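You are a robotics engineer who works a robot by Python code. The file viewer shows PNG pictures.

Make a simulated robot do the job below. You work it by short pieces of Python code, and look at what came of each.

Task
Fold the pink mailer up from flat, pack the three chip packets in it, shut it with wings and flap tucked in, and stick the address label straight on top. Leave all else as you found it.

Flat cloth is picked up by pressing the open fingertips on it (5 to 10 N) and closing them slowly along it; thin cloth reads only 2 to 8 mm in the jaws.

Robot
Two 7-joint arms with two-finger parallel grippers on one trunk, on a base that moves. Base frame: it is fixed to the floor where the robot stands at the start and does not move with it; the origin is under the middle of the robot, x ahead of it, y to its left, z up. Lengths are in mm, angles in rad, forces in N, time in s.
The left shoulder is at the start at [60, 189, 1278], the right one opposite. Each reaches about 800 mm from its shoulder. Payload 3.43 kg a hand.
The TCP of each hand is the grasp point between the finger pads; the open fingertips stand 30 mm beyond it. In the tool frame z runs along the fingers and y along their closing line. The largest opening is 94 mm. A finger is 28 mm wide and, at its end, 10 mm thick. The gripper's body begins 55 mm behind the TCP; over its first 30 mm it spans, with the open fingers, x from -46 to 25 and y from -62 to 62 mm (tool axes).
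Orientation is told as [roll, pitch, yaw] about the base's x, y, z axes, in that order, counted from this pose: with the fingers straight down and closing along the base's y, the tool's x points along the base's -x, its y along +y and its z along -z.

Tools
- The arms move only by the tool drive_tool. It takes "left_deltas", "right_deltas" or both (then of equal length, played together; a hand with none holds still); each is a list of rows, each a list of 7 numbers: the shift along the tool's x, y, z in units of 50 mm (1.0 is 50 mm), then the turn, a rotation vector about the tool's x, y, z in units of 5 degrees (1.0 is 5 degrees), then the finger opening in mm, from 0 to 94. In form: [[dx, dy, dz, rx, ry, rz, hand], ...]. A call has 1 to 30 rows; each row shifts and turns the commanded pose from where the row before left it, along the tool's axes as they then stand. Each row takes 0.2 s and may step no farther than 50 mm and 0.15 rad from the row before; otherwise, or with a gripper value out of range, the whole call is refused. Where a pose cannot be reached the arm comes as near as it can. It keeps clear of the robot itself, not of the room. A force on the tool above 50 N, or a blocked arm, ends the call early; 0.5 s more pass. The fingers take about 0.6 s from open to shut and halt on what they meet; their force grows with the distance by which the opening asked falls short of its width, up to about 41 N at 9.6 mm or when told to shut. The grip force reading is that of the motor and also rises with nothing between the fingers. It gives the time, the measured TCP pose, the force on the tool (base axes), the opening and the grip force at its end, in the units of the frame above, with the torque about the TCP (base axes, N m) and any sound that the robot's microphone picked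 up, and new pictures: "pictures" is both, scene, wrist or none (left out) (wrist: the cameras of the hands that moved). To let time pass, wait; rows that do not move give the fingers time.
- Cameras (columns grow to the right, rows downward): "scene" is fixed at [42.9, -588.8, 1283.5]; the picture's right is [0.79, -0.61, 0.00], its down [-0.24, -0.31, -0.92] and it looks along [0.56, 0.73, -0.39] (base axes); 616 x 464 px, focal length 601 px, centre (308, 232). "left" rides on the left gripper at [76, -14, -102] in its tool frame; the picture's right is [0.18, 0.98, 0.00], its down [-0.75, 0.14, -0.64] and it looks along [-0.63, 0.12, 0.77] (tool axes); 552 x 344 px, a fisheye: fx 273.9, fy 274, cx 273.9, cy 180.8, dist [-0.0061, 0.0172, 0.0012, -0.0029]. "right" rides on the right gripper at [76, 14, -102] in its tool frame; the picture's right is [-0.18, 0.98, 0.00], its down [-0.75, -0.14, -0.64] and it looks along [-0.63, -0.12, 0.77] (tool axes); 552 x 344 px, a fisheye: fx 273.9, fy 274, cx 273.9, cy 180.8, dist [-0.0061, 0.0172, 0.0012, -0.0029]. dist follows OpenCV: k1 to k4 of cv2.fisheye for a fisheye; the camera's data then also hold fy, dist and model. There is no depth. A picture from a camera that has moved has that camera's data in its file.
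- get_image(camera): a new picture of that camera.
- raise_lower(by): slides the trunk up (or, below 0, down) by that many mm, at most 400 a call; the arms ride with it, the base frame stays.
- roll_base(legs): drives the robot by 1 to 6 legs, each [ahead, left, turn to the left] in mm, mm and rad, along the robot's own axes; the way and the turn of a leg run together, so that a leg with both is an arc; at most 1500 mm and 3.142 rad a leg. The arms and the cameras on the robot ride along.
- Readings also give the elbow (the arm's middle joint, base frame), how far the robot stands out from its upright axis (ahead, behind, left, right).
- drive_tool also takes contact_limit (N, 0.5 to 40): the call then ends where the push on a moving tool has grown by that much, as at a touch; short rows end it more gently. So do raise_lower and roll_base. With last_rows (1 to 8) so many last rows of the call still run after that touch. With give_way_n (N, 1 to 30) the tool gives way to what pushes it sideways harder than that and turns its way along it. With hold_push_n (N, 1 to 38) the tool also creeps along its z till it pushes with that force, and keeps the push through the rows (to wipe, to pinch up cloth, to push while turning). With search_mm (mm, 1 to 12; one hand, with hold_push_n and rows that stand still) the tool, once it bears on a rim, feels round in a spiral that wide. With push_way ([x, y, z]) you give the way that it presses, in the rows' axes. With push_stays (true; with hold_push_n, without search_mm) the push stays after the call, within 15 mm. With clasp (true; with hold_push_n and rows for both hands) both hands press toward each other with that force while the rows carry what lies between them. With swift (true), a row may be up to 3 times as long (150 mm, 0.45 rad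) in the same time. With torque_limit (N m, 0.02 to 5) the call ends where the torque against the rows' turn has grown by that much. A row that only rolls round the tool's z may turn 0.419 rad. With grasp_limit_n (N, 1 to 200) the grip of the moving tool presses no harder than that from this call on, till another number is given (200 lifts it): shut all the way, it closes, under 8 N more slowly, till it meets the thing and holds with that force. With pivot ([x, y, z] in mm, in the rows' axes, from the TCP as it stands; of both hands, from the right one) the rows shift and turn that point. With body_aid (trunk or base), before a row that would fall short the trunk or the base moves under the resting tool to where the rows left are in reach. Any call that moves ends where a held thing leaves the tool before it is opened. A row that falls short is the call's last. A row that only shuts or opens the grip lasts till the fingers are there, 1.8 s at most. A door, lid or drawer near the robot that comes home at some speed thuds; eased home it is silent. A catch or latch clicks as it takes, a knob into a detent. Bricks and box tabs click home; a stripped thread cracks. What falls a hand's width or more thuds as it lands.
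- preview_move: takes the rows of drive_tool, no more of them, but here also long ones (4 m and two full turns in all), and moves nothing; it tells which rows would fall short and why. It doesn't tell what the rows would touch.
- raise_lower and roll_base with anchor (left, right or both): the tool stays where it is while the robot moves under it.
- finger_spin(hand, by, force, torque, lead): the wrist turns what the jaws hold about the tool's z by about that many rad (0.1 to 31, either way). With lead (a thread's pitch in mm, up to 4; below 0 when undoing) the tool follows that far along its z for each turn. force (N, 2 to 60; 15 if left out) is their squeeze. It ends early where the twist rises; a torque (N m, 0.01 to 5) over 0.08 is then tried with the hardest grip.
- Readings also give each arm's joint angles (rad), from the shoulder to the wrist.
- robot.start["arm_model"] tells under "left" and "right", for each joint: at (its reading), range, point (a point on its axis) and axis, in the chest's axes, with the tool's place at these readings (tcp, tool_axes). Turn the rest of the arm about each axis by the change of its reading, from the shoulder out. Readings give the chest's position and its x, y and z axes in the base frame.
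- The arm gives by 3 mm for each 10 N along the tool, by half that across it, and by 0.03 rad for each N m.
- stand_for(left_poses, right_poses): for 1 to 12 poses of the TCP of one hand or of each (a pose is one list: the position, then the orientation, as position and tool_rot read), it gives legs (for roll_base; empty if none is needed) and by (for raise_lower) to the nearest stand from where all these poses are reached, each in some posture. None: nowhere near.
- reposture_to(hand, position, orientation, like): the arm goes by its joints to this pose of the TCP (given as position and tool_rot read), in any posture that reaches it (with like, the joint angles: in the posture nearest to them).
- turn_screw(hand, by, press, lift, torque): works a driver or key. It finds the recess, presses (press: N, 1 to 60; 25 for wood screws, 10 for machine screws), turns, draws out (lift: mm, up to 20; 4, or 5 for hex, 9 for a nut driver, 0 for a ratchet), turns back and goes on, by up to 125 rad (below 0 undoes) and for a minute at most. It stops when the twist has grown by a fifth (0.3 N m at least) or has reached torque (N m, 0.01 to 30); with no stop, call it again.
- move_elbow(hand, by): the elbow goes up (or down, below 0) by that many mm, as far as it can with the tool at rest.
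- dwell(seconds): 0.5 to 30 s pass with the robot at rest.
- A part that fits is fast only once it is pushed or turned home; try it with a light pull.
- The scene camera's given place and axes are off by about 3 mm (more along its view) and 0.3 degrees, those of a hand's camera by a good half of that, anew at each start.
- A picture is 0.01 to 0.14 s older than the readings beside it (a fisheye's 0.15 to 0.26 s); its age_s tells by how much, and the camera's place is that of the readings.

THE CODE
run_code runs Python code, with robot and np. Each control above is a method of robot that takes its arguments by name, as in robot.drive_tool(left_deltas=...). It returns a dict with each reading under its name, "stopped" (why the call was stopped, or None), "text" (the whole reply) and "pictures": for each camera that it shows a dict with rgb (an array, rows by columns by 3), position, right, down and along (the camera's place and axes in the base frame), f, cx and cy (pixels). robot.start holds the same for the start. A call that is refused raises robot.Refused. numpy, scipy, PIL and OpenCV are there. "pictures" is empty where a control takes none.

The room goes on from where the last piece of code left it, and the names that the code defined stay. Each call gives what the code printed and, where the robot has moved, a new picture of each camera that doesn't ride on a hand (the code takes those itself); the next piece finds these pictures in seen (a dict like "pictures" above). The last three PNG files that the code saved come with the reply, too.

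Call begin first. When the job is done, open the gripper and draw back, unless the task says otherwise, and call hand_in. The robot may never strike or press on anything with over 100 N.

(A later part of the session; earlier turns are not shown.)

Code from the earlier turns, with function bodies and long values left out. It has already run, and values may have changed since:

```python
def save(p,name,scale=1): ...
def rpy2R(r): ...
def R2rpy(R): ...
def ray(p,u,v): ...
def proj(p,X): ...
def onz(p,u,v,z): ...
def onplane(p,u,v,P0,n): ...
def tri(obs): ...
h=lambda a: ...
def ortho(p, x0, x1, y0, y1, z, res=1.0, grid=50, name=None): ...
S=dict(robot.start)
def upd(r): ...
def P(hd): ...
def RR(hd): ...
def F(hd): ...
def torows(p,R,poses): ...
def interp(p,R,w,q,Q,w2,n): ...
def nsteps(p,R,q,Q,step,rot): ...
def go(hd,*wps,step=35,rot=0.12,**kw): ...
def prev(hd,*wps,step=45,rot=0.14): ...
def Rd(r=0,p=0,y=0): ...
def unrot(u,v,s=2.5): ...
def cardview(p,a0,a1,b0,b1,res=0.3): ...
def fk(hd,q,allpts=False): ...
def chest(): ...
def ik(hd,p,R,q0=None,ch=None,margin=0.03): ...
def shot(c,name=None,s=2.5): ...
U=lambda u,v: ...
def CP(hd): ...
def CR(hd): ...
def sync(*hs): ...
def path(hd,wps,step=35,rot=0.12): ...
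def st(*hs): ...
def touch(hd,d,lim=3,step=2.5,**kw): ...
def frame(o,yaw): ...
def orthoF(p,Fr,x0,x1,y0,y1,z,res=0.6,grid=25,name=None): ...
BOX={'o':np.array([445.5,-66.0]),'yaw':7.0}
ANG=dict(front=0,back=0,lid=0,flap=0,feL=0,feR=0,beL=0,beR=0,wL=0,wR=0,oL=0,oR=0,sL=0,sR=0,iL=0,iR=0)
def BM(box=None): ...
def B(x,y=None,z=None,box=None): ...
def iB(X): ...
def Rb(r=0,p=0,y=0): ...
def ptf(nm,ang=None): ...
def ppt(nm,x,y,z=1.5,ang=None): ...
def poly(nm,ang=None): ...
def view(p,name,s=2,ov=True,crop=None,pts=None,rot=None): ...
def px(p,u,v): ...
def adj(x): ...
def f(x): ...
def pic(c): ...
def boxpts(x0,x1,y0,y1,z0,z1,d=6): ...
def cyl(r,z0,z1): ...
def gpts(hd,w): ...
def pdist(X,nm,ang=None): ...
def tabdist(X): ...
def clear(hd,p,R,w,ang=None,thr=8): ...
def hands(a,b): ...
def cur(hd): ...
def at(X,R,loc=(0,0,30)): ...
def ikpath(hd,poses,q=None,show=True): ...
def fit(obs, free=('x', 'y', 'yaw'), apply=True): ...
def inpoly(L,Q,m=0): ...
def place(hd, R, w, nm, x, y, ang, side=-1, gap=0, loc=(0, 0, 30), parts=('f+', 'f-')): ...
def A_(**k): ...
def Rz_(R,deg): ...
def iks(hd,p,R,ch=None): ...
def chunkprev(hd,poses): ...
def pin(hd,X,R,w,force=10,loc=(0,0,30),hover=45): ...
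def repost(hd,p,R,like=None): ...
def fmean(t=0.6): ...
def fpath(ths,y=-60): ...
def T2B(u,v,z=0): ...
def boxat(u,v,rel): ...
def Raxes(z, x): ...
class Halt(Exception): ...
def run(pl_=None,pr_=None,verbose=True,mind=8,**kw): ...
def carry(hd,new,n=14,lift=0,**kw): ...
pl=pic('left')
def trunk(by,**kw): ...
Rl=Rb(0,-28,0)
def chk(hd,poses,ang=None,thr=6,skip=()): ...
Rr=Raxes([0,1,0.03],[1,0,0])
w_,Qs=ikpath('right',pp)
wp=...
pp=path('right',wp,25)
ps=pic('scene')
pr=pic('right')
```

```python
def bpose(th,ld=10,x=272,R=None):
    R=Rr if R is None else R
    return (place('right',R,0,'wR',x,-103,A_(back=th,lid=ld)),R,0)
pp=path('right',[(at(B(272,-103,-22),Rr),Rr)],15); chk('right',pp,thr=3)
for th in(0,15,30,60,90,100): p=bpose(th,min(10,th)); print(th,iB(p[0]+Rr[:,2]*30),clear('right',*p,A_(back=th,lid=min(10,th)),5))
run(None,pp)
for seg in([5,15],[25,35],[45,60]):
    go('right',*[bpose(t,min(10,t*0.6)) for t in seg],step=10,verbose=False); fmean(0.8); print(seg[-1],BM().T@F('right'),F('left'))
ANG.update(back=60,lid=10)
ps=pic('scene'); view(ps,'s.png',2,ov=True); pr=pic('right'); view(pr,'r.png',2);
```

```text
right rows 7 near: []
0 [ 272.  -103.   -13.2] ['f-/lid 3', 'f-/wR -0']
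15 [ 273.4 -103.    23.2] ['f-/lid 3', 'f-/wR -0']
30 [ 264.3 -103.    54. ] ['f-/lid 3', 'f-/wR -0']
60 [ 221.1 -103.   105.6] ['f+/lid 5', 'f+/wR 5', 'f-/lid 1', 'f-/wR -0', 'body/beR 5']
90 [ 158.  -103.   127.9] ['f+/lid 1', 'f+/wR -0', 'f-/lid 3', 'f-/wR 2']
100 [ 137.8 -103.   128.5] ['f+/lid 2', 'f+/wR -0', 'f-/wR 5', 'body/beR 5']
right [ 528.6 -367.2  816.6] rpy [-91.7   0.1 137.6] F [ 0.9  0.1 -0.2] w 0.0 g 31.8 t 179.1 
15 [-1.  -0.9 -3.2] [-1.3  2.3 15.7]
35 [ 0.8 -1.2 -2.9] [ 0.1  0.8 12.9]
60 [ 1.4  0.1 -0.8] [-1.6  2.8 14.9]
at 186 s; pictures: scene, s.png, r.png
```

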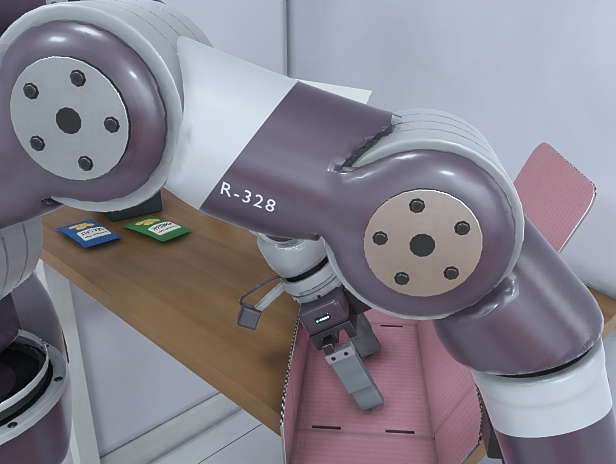

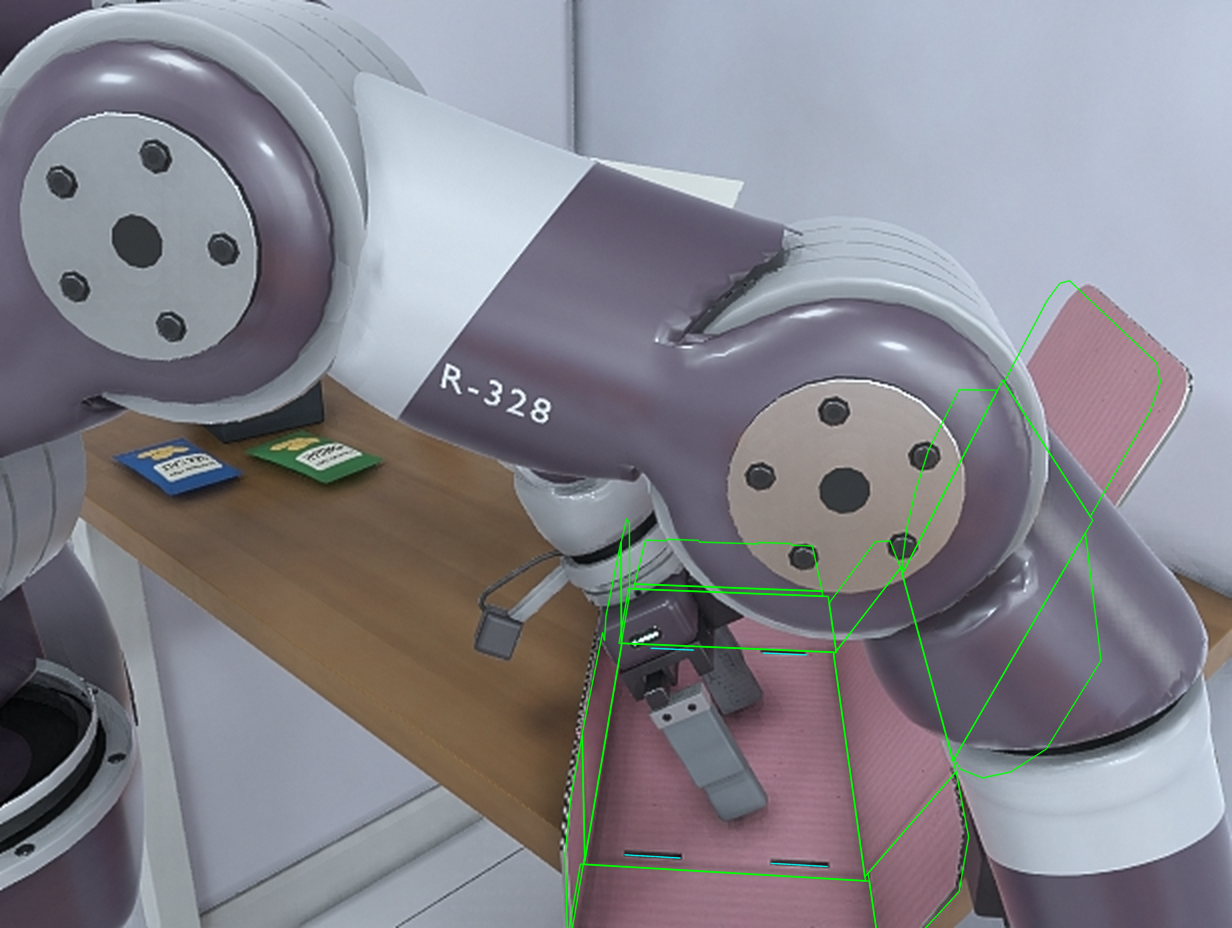

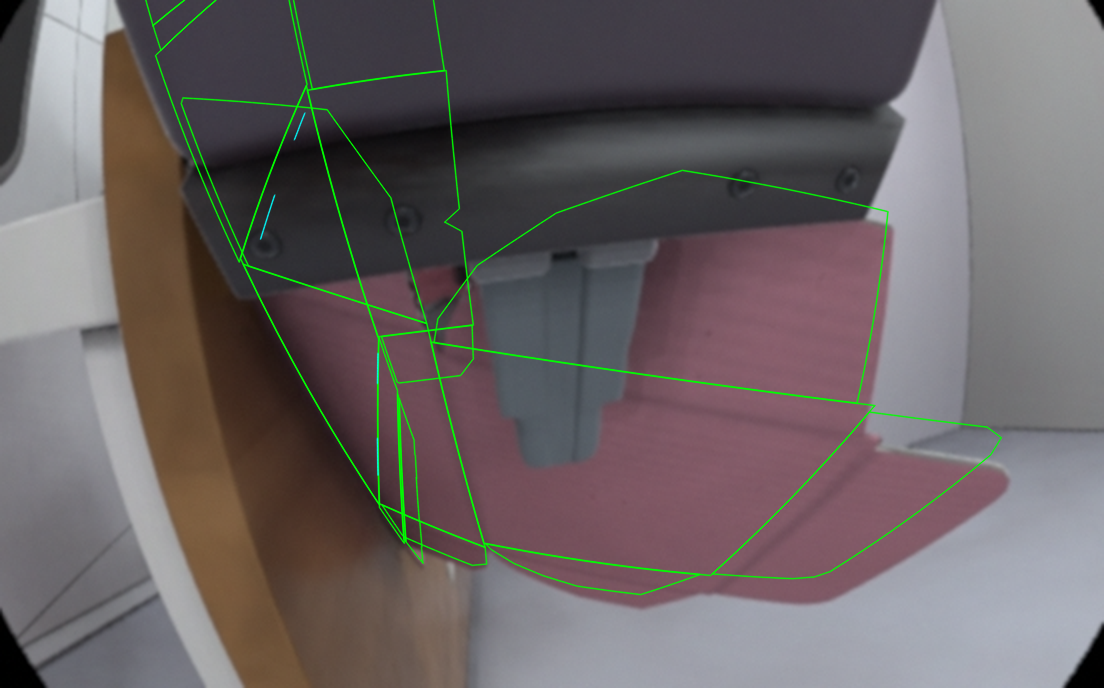

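```python
for seg in([72,85],[100]):
    go('right',*[bpose(t,5) for t in seg],step=10,verbose=False); fmean(0.8); print(seg[-1],BM().T@F('right'),F('left'))
ANG.update(back=100,lid=5)
ps=pic('scene'); view(ps,'s1.png',2,ov=True)
go('right',*[bpose(t,0) for t in (90,75,60,50)],step=12)
ANG.update(back=60,lid=0)
ps=pic('scene'); view(ps,'s.png',2,ov=True); pr=pic('right'); view(pr,'r.png',2);
```

```text
85 [ 1.7  0.3 -0.3] [-0.2  2.1 13.7]
100 [ 1.  -0.2  0.6] [-1.2  1.2 14.2]
right [ 506.7 -347.3  919.9] rpy [-91.8   0.  137.7] F [0.2 0.5 0.7] w 0.0 g 31.5 t 192.9
at 193 s; pictures: scene, s1.png, s.png, r.png
```

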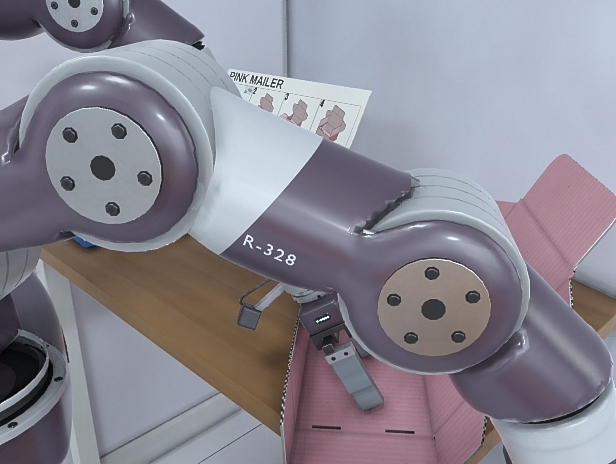

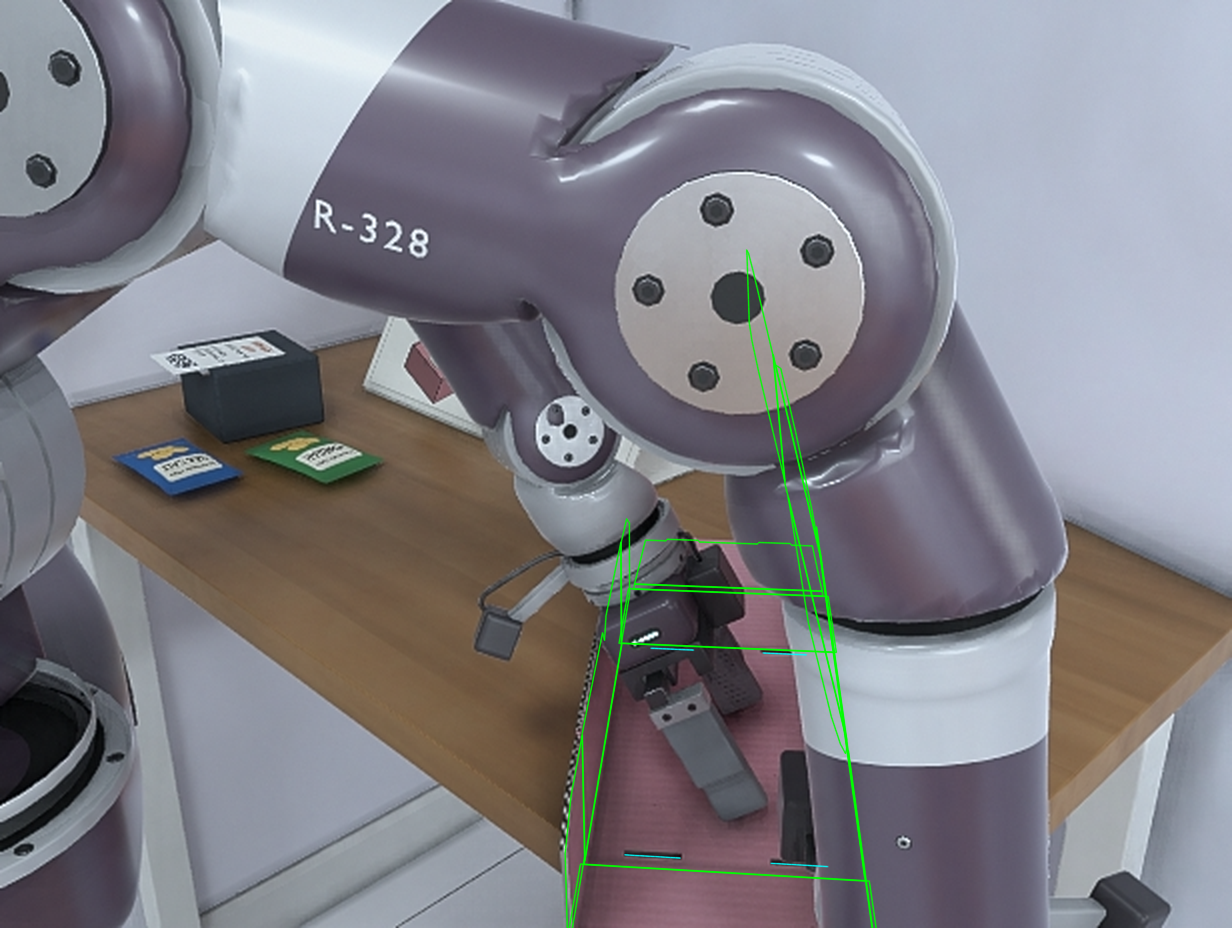

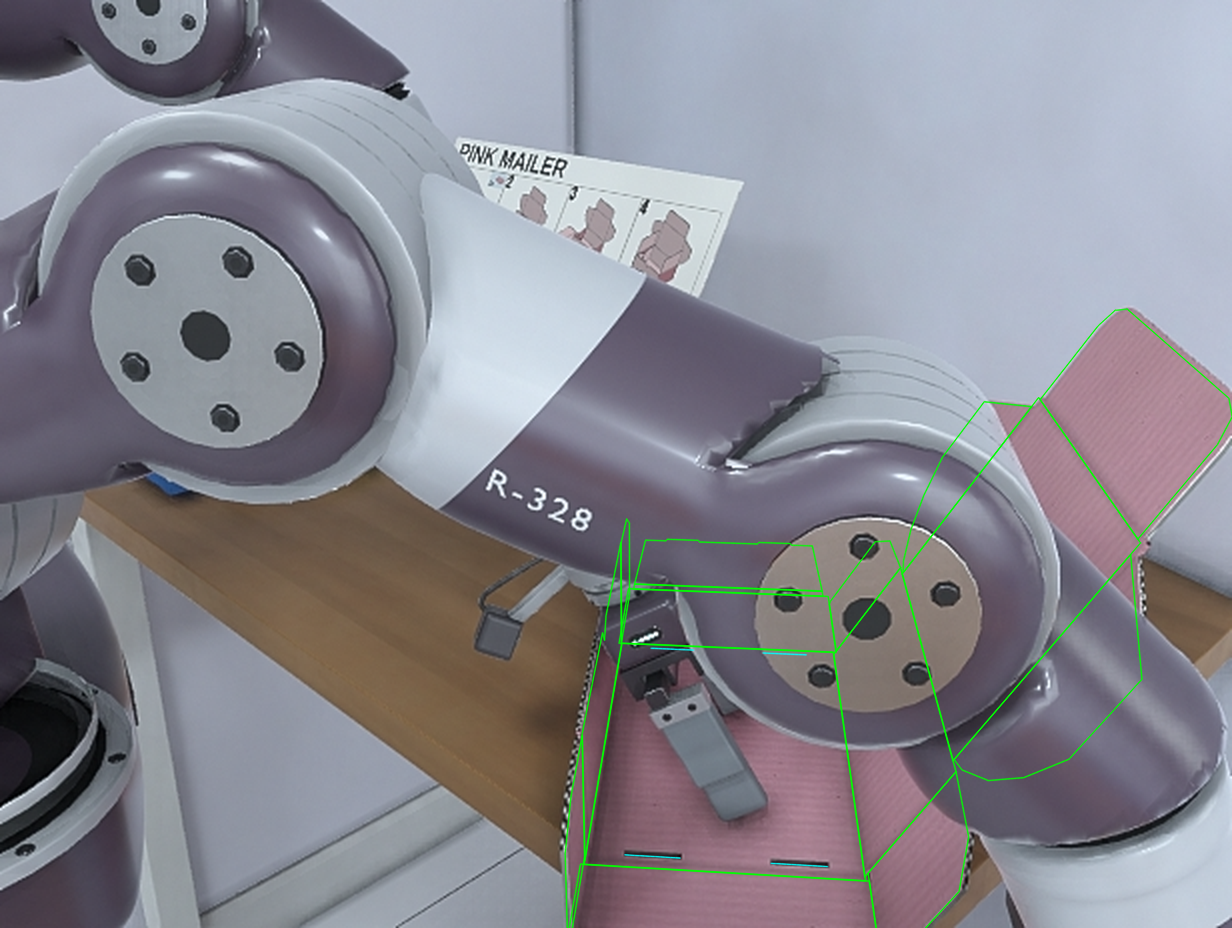

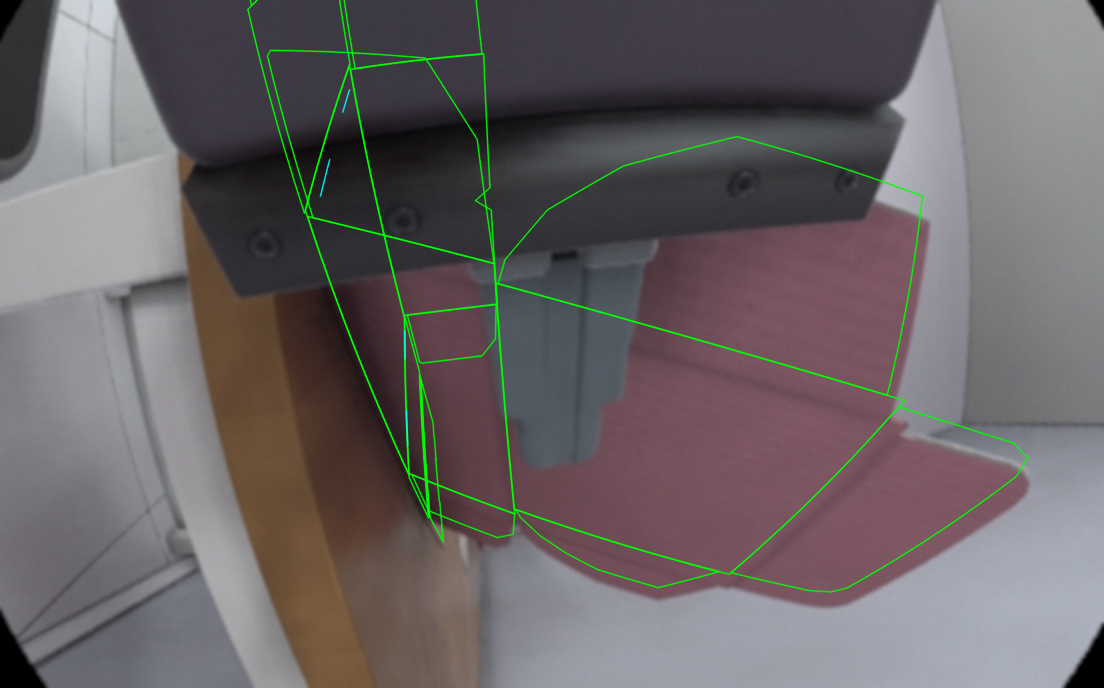

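```python
ANG.update(back=59)
Rs=Rb(0,-32,0)
p_stop=at(B(-4,-50,20),Rs,(-14,0,30))
wp=[(CP('left')+[0,0,25],None),(at(B(70,-20,110),Rl,(14,0,30)),Rl),(at(B(-8,-50,115),Rs,(-14,0,30)),Rs),(p_stop+BM()@[-4,0,0],Rs),(p_stop,Rs)]
pp=path('left',wp,20); chk('left',pp,skip=('base','table')); chunkprev('left',pp)
print(clear('left',p_stop,Rs,94,A_(back=128,lid=8),thr=25),hands((p_stop,Rs,94),bpose(128,5)),clear('right',*bpose(128,5),A_(back=128,lid=5)))
```

```text
left rows 19 near: [(18, ['f+/front 2', 'f-/front 2', 'f-/feR 4'])]
every row is in reach
['f+/table 5', 'f+/base 16', 'f+/front 2', 'f-/table 13', 'f-/base 16', 'f-/front 2', 'f-/feR 4', 'f-/oR 17'] 93 ['f+/lid 4', 'f+/wR 0', 'body/beR 5']
at 193 s; pictures: scene
```

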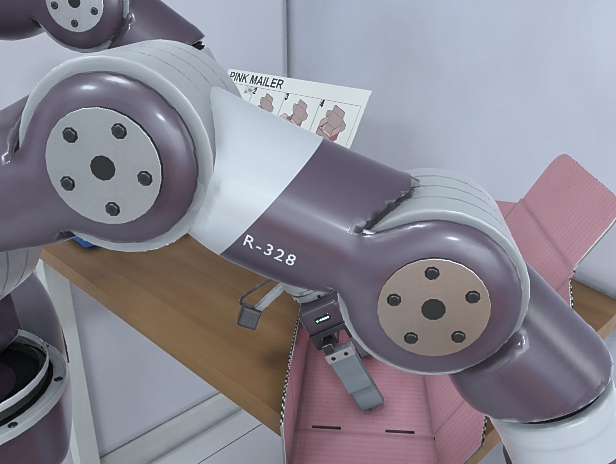

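```python
p_stop=at(B(-4,-55,21),Rs,(-14,0,30))
wp=[(CP('left')+[0,0,25],None),(at(B(70,-20,110),Rl,(14,0,30)),Rl),(at(B(-8,-55,115),Rs,(-14,0,30)),Rs),(p_stop+BM()@[-4,0,0],Rs),(p_stop,Rs)]
go('left',*wp,step=20)
def Rback(th):
    k=np.clip((th-90)/25,0,1); return Raxes([-0.05*k,1,0.03-0.3*k],[1,0,0])
def bpose2(th,ld):
    R=Rback(th); k=np.clip((th-90)/25,0,1); return (place('right',R,0,'wR',268,-103+4*k,A_(back=th,lid=ld)),R,0)
for t in(90,100,110,127): print(t,clear('right',*bpose2(t,5),A_(back=t,lid=5),4))
for seg in([62,75,90],[100,110]):
    go('right',*[bpose2(t,min(5,(t-60)/5)) for t in seg],step=8,verbose=False); fmean(0.8); print(seg[-1],BM().T@F('right'),BM().T@F('left'))
ANG.update(back=110,lid=5)
ps=pic('scene'); view(ps,'s.png',2,ov=True); pr=pic('right'); view(pr,'r.png',2); pl=pic('left'); view(pl,'l.png',2);
```

```text
left [ 355.6 -101.2  873.8] rpy [ -0.1 -31.6 -42.3] F [-0.3  0.3 -0.1] w 93.9 g 0.1 t 197.3 STOP:stopped in row 19 (left hand): the force on the tool passed its limit at 70 N (the reading
left [ 355.6 -101.2  873.8] rpy [ -0.1 -31.6 -42.3] F [-0.3  0.3 -0.1] w 93.9 g 0.1 t 197.3 STOP:stopped in row 19 (left hand): the force on the tool passed its limit at 70 N (the reading
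right [ 507.1 -347.4  918.9] rpy [-91.8   0.  137.7] F [ 0.  -0.4  0.3] w 0.0 g 32.0 t 197.3 STOP:stopped in row 19 (left hand): the force on the tool passed its limit at 70 N (the reading
Traceback (most recent call last):
  File "code47", line 4, in <module>
    go('left',*wp,step=20)
    ~~^^^^^^^^^^^^^^^^^^^^
  File "code4", line 52, in go
    return run(ps_ if hd=='left' else None, ps_ if hd=='right' else None,**kw)
  File "code37", line 12, in run
    st(); raise Halt('move ended early: '+str(r['stopped']))
          ^^^^^^^^^^^^^^^^^^^^^^^^^^^^^^^^^^^^^^^^^^^^^^^^^^
Halt: move ended early: stopped in row 19 (left hand): the force on the tool passed its limit at 70 N (the readings are from after the stop); the commanded pose is now the measured one
at 197 s; hardest force stop 70 N; pictures: scene
```

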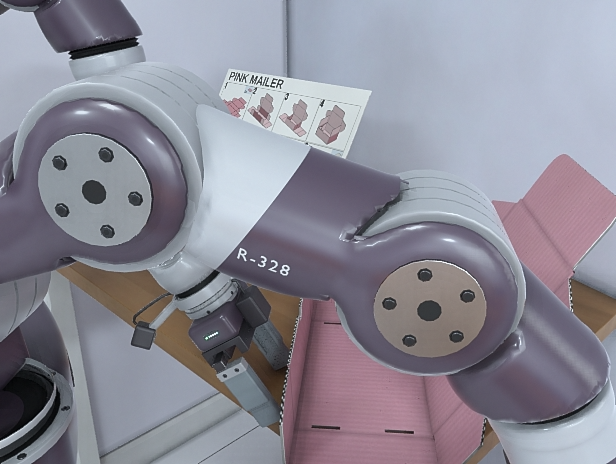

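```python
print(iB(P('left')+RR('left')@[14,52,30]),iB(P('left')+RR('left')@[-14,52,30]))
def resync(hd):
    if np.linalg.norm(F(hd))<2.0 and np.linalg.norm(P(hd)-CP(hd))>2.2: sync(hd)
def lift(hd,dz=20,d=None):
    go(hd,(CP(hd)+(np.array([0,0,dz]) if d is None else d),None),step=12,verbose=False); sync(hd)
def soft(hd,*wps,lim=6,step=5,**kw):
    return go(hd,*wps,step=step,contact_limit=lim,**kw)
def pin(hd,X,R,w,force=10,loc=(0,0,30),hover=45):
    go(hd,(at(np.array(X)+[0,0,max(hover,20)],R,loc),R,w),step=25,verbose=False); sync(hd)
    soft(hd,(at(np.array(X)+[0,0,-8],R,loc),R,w),lim=3,step=3.5,verbose=False)
    d=R.T@np.array([0,0,-1.])
    go(hd,(None,None),(None,None),(None,None),hold_push_n=force,push_stays=True,push_way=[float(x) for x in d])
lift('left',5)
soft('left',(at(B(-5,-55,22),Rs,(-14,0,30)),Rs))
ps=pic('scene'); view(ps,'s.png',2,ov=True); pl=pic('left'); view(pl,'l.png',2);
```

```text
[-31.2  -0.5   2.4] [-7.4 -0.5 17.1]
left [ 354.4 -106.1  878.6] rpy [ -0.1 -31.6 -42.3] F [-0.3  0.5 -0.8] w 93.9 g 0.0 t 198.7
at 199 s; pictures: scene, s.png, l.png
```

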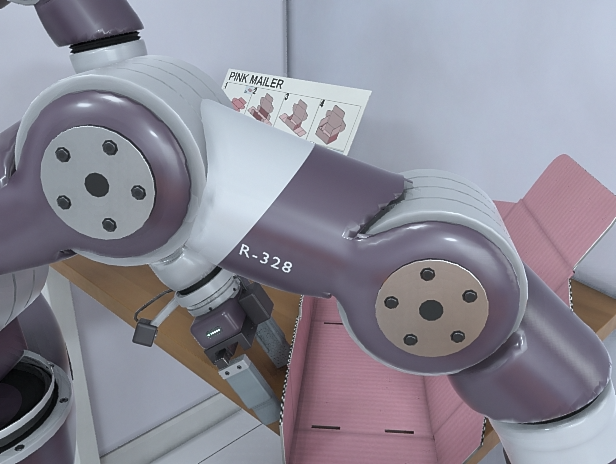

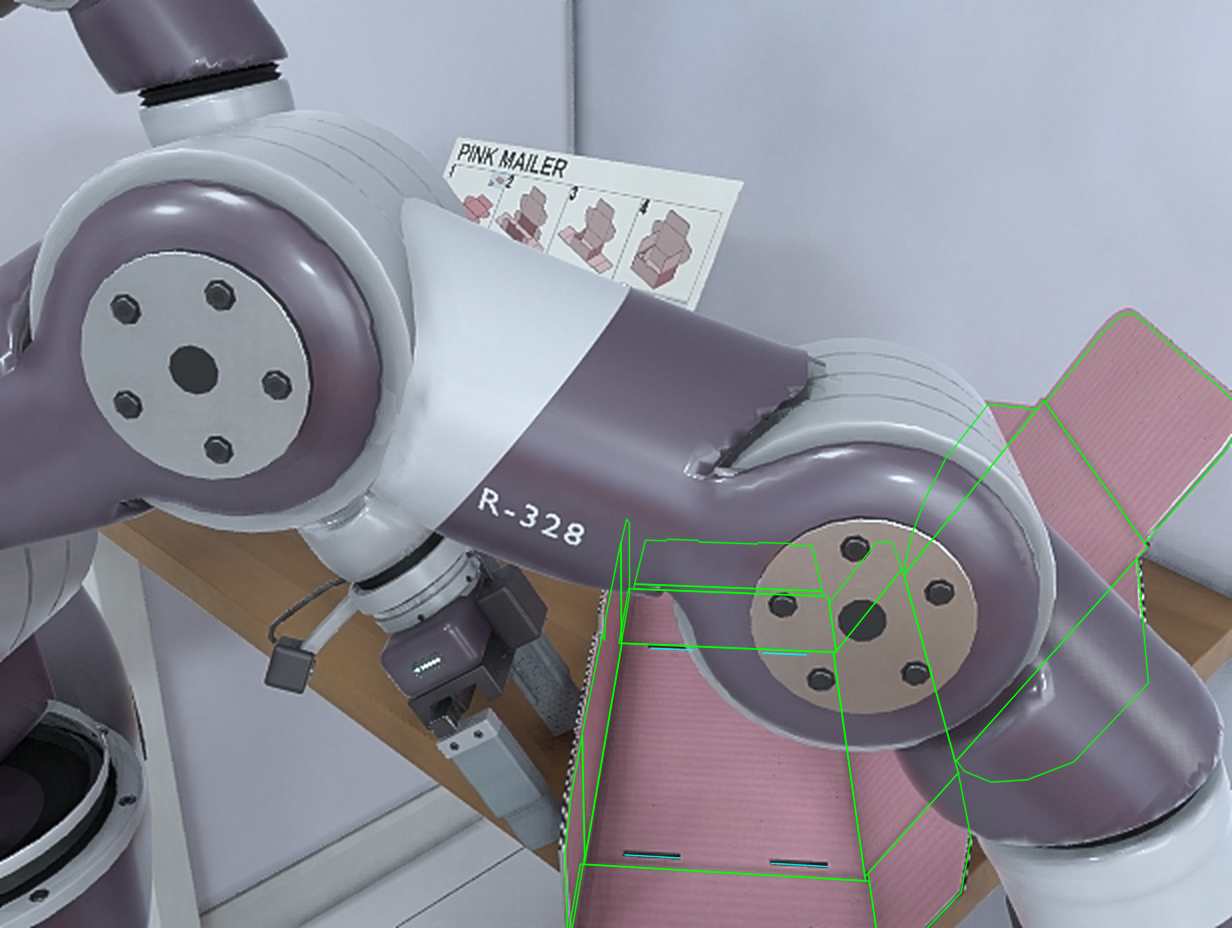

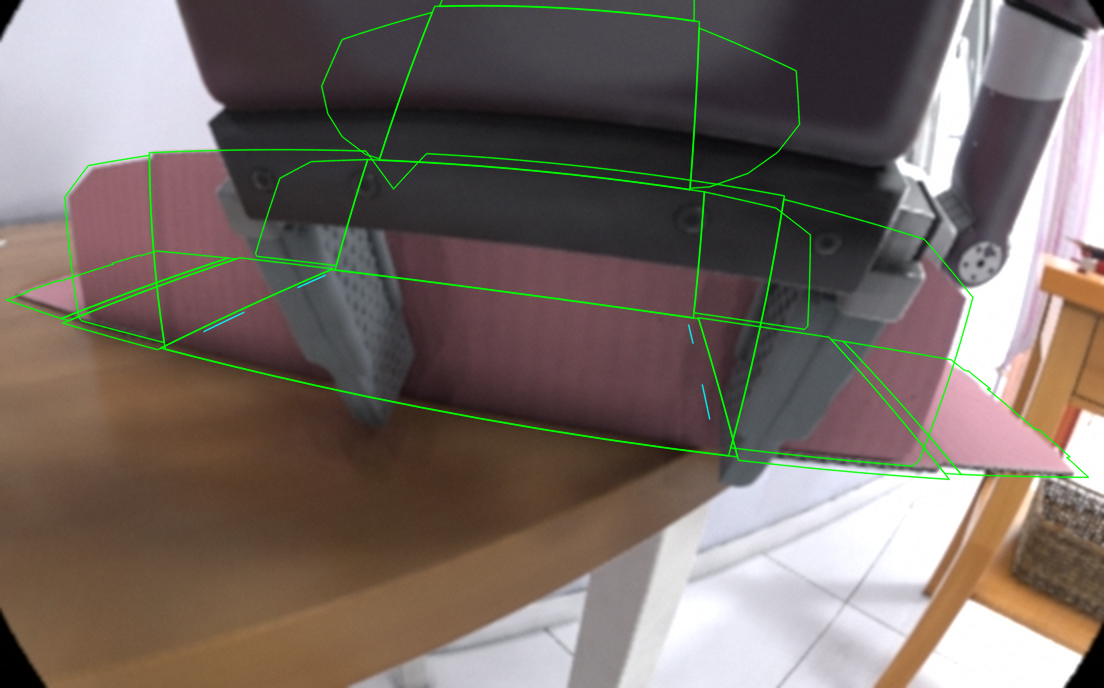

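```python
def Rback(th):
    k=np.clip((th-90)/25,0,1); return Raxes([-0.05*k,1,0.03-0.3*k],[1,0,0])
def bpose2(th,ld):
    R=Rback(th); k=np.clip((th-90)/25,0,1); return (place('right',R,0,'wR',268,-103+4*k,A_(back=th,lid=ld)),R,0)
for t in(90,100,110,127): print(t,clear('right',*bpose2(t,5),A_(back=t,lid=5),4))
for seg in([62,75,90],[100,110]):
    go('right',*[bpose2(t,min(5,(t-60)/5)) for t in seg],step=8,verbose=False); fmean(0.8); print(seg[-1],BM().T@F('right'),BM().T@F('left'))
ANG.update(back=110,lid=5)
ps=pic('scene'); view(ps,'s.png',2,ov=True); pr=pic('right'); view(pr,'r.png',2); pl=pic('left'); view(pl,'l.png',2);
```

```text
90 ['f+/lid 1', 'f+/wR -0', 'f-/lid 1', 'f-/wR 1']
100 ['f+/lid 0', 'f+/wR -0', 'f-/lid 3', 'f-/wR 3']
110 ['f+/lid 0', 'f+/wR -0', 'body/wR 2']
127 ['f+/lid 0', 'f+/wR -0']
90 [ 1.1  0.1 -0.4] [0.2 0.7 0.2]
110 [1.4 0.6 0.4] [-1.1 -0.9 -0.4]
at 205 s; pictures: scene, s.png, r.png, l.png
```

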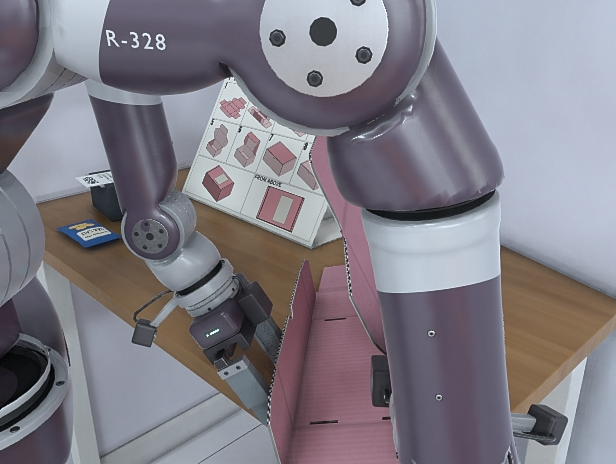

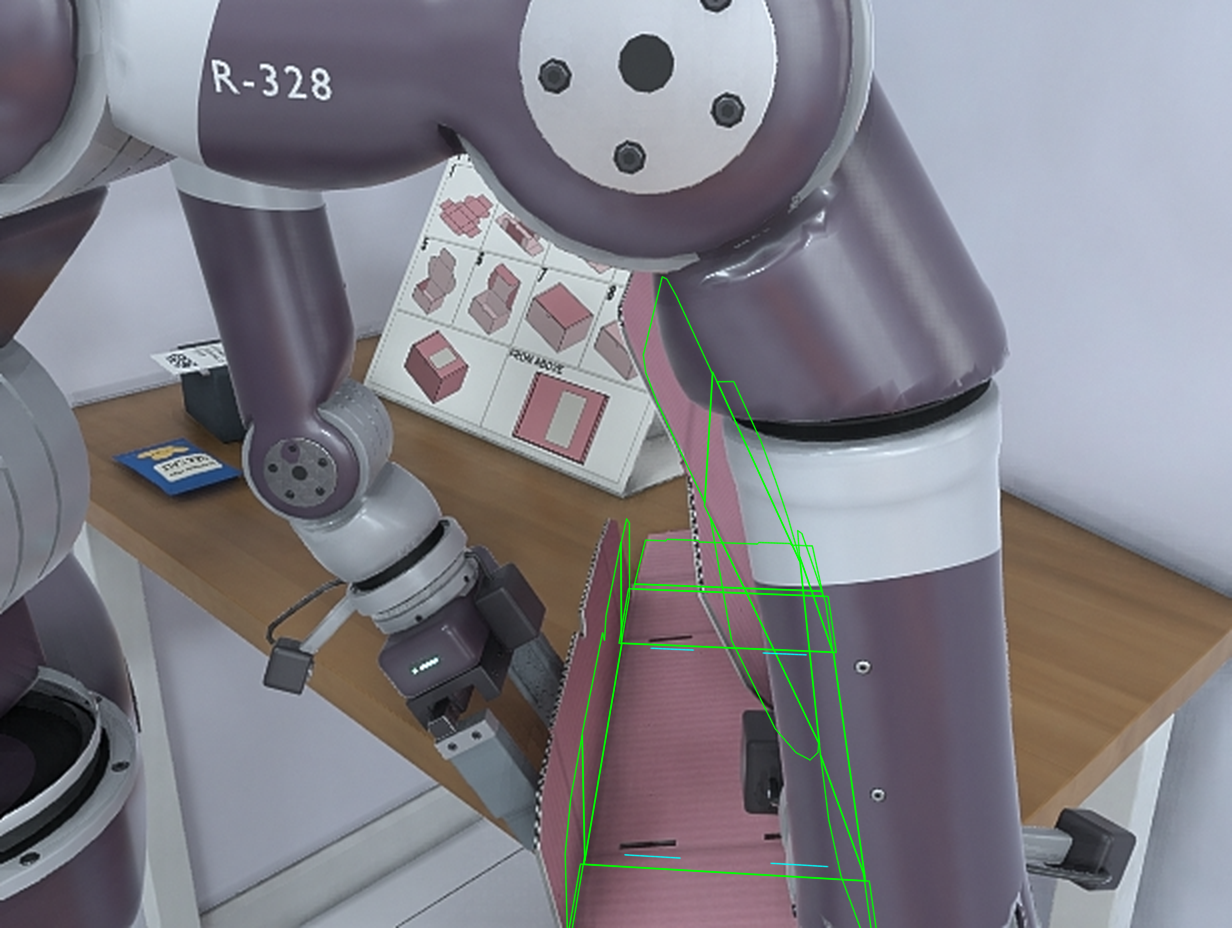

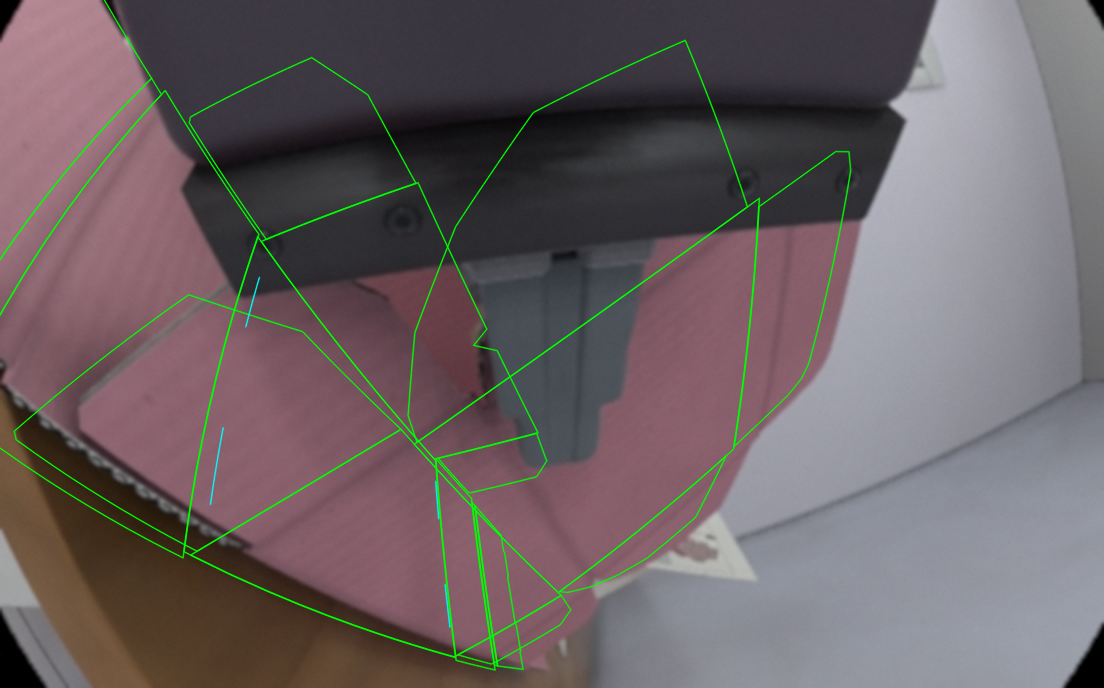

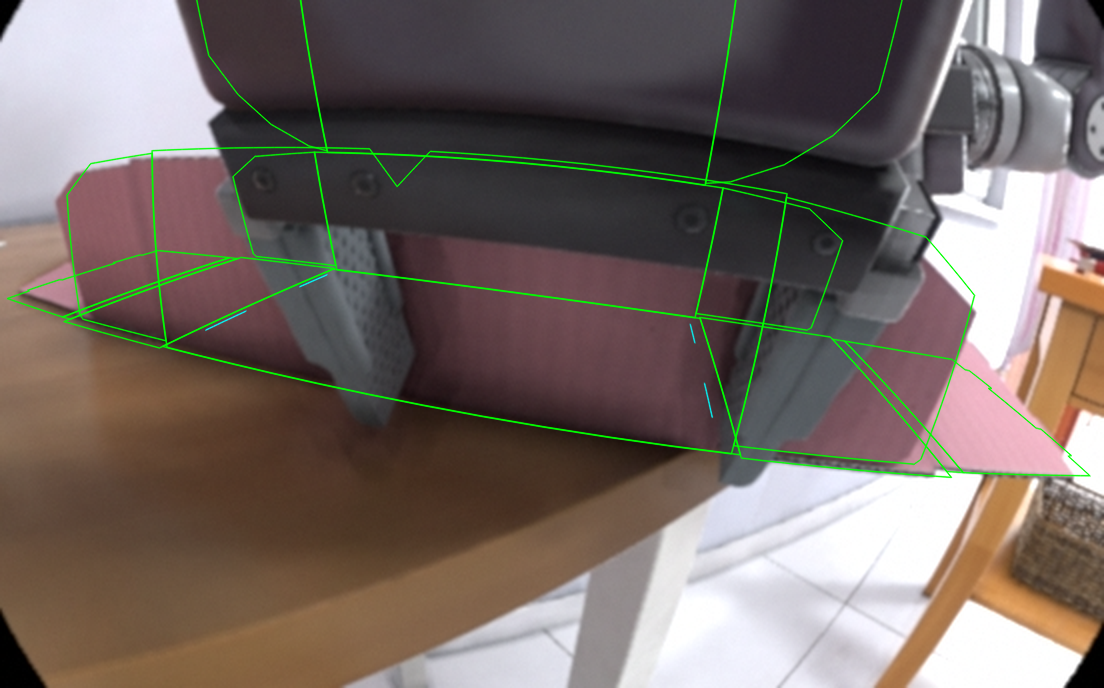

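```python
R2=Raxes([-0.08,1,-0.55],[1,0,0])
def bpose3(th,ld,x,y=-92): return (place('right',R2,0,'lid',x,y,A_(back=th,lid=ld)),R2,0)
for t,x in((113,252),(120,244),(127,240)): print(t,iB(bpose3(t,2,x)[0]),clear('right',*bpose3(t,2,x),A_(back=t,lid=2),6))
go('right',bpose3(114,3,252),bpose3(120,2,244),step=5); fmean(0.8); print(BM().T@F('right'),BM().T@F('left'))
ANG.update(back=120,lid=2)
ps=pic('scene'); view(ps,'s.png',2,ov=True); pr=pic('right'); view(pr,'r.png',2);
```

```text
113 [ 124.7 -118.2  118.8] ['f+/lid -0', 'f+/wR 1', 'f-/lid 4', 'body/wR -1']
120 [ 116.7 -118.2  108.2] ['f+/lid -0', 'f+/wR 1', 'f-/lid 5', 'body/wR -0']
127 [ 108.1 -118.2  100.2] ['f+/lid 0', 'f+/wR 2', 'f-/lid 6', 'body/wR 5']
right [ 424.  -251.5  945. ] rpy [-61.2  -2.1 141. ] F [ 0.6 -1.3 -0.8] w 0.0 g 31.8 t 206.5 
[ 1.1 -0.3  1. ] [-1.  -0.7  0. ]
at 207 s; pictures: scene, s.png, r.png
```

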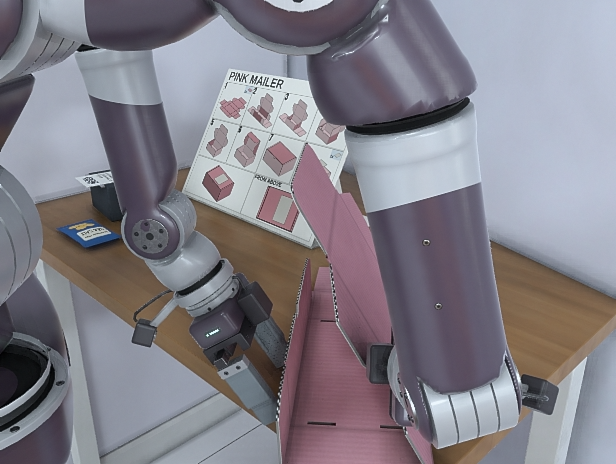

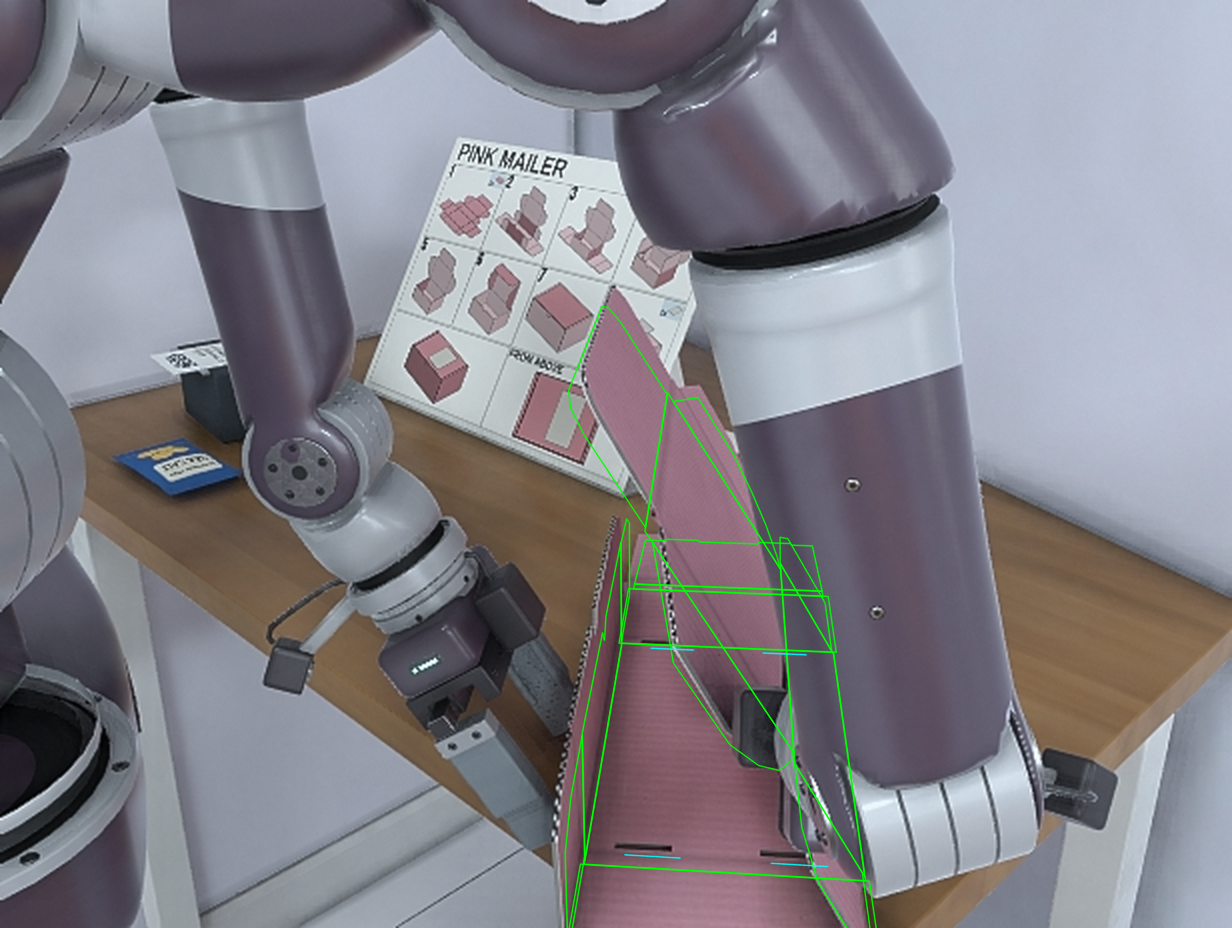

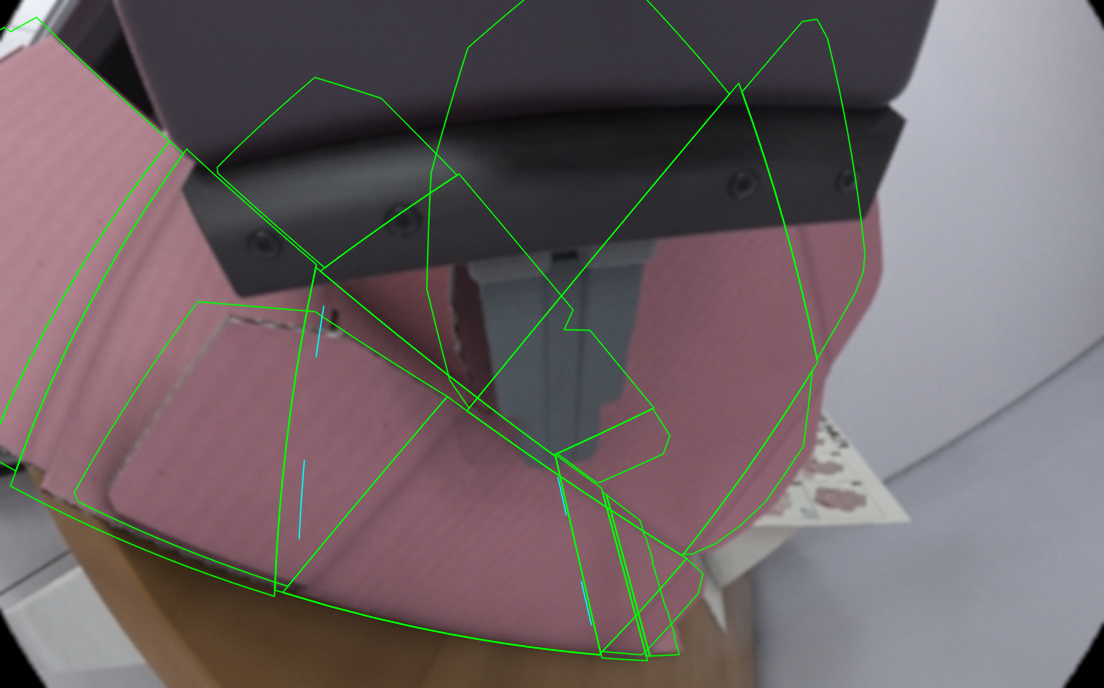

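```python
BOX['o']=B(-6,3,0)[:2]
go('right',bpose3(121,2,242),bpose3(127,2,240),step=5); fmean(0.8); print(BM().T@F('right'),BM().T@F('left'))
ANG.update(back=127,lid=2)
ps=pic('scene'); view(ps,'s1.png',2,ov=True)
go('right',*[bpose3(t,0,246) for t in(120,110,100)],(bpose3(90,0,250)[0]+BM()@[12,-10,0],R2),(bpose3(90,0,250)[0]+BM()@[35,-25,0],R2),step=10)
ANG.update(back=87,lid=0)
ps=pic('scene'); view(ps,'s.png',2,ov=True); pr=pic('right'); view(pr,'r.png',2);
```

```text
right [ 415.5 -238.7  937.3] rpy [-61.2  -2.1 141. ] F [ 0.5 -1.2  1.6] w 0.0 g 31.4 t 208.4 
[ 1.9 -0.4  0. ] [-1.9  0.4  0.1]
right [ 465.3 -319.2  956. ] rpy [-61.1  -2.1 141. ] F [-0.2  0.2  0.2] w 0.0 g 31.7 t 212.2
at 212 s; pictures: scene, s1.png, s.png, r.png
```

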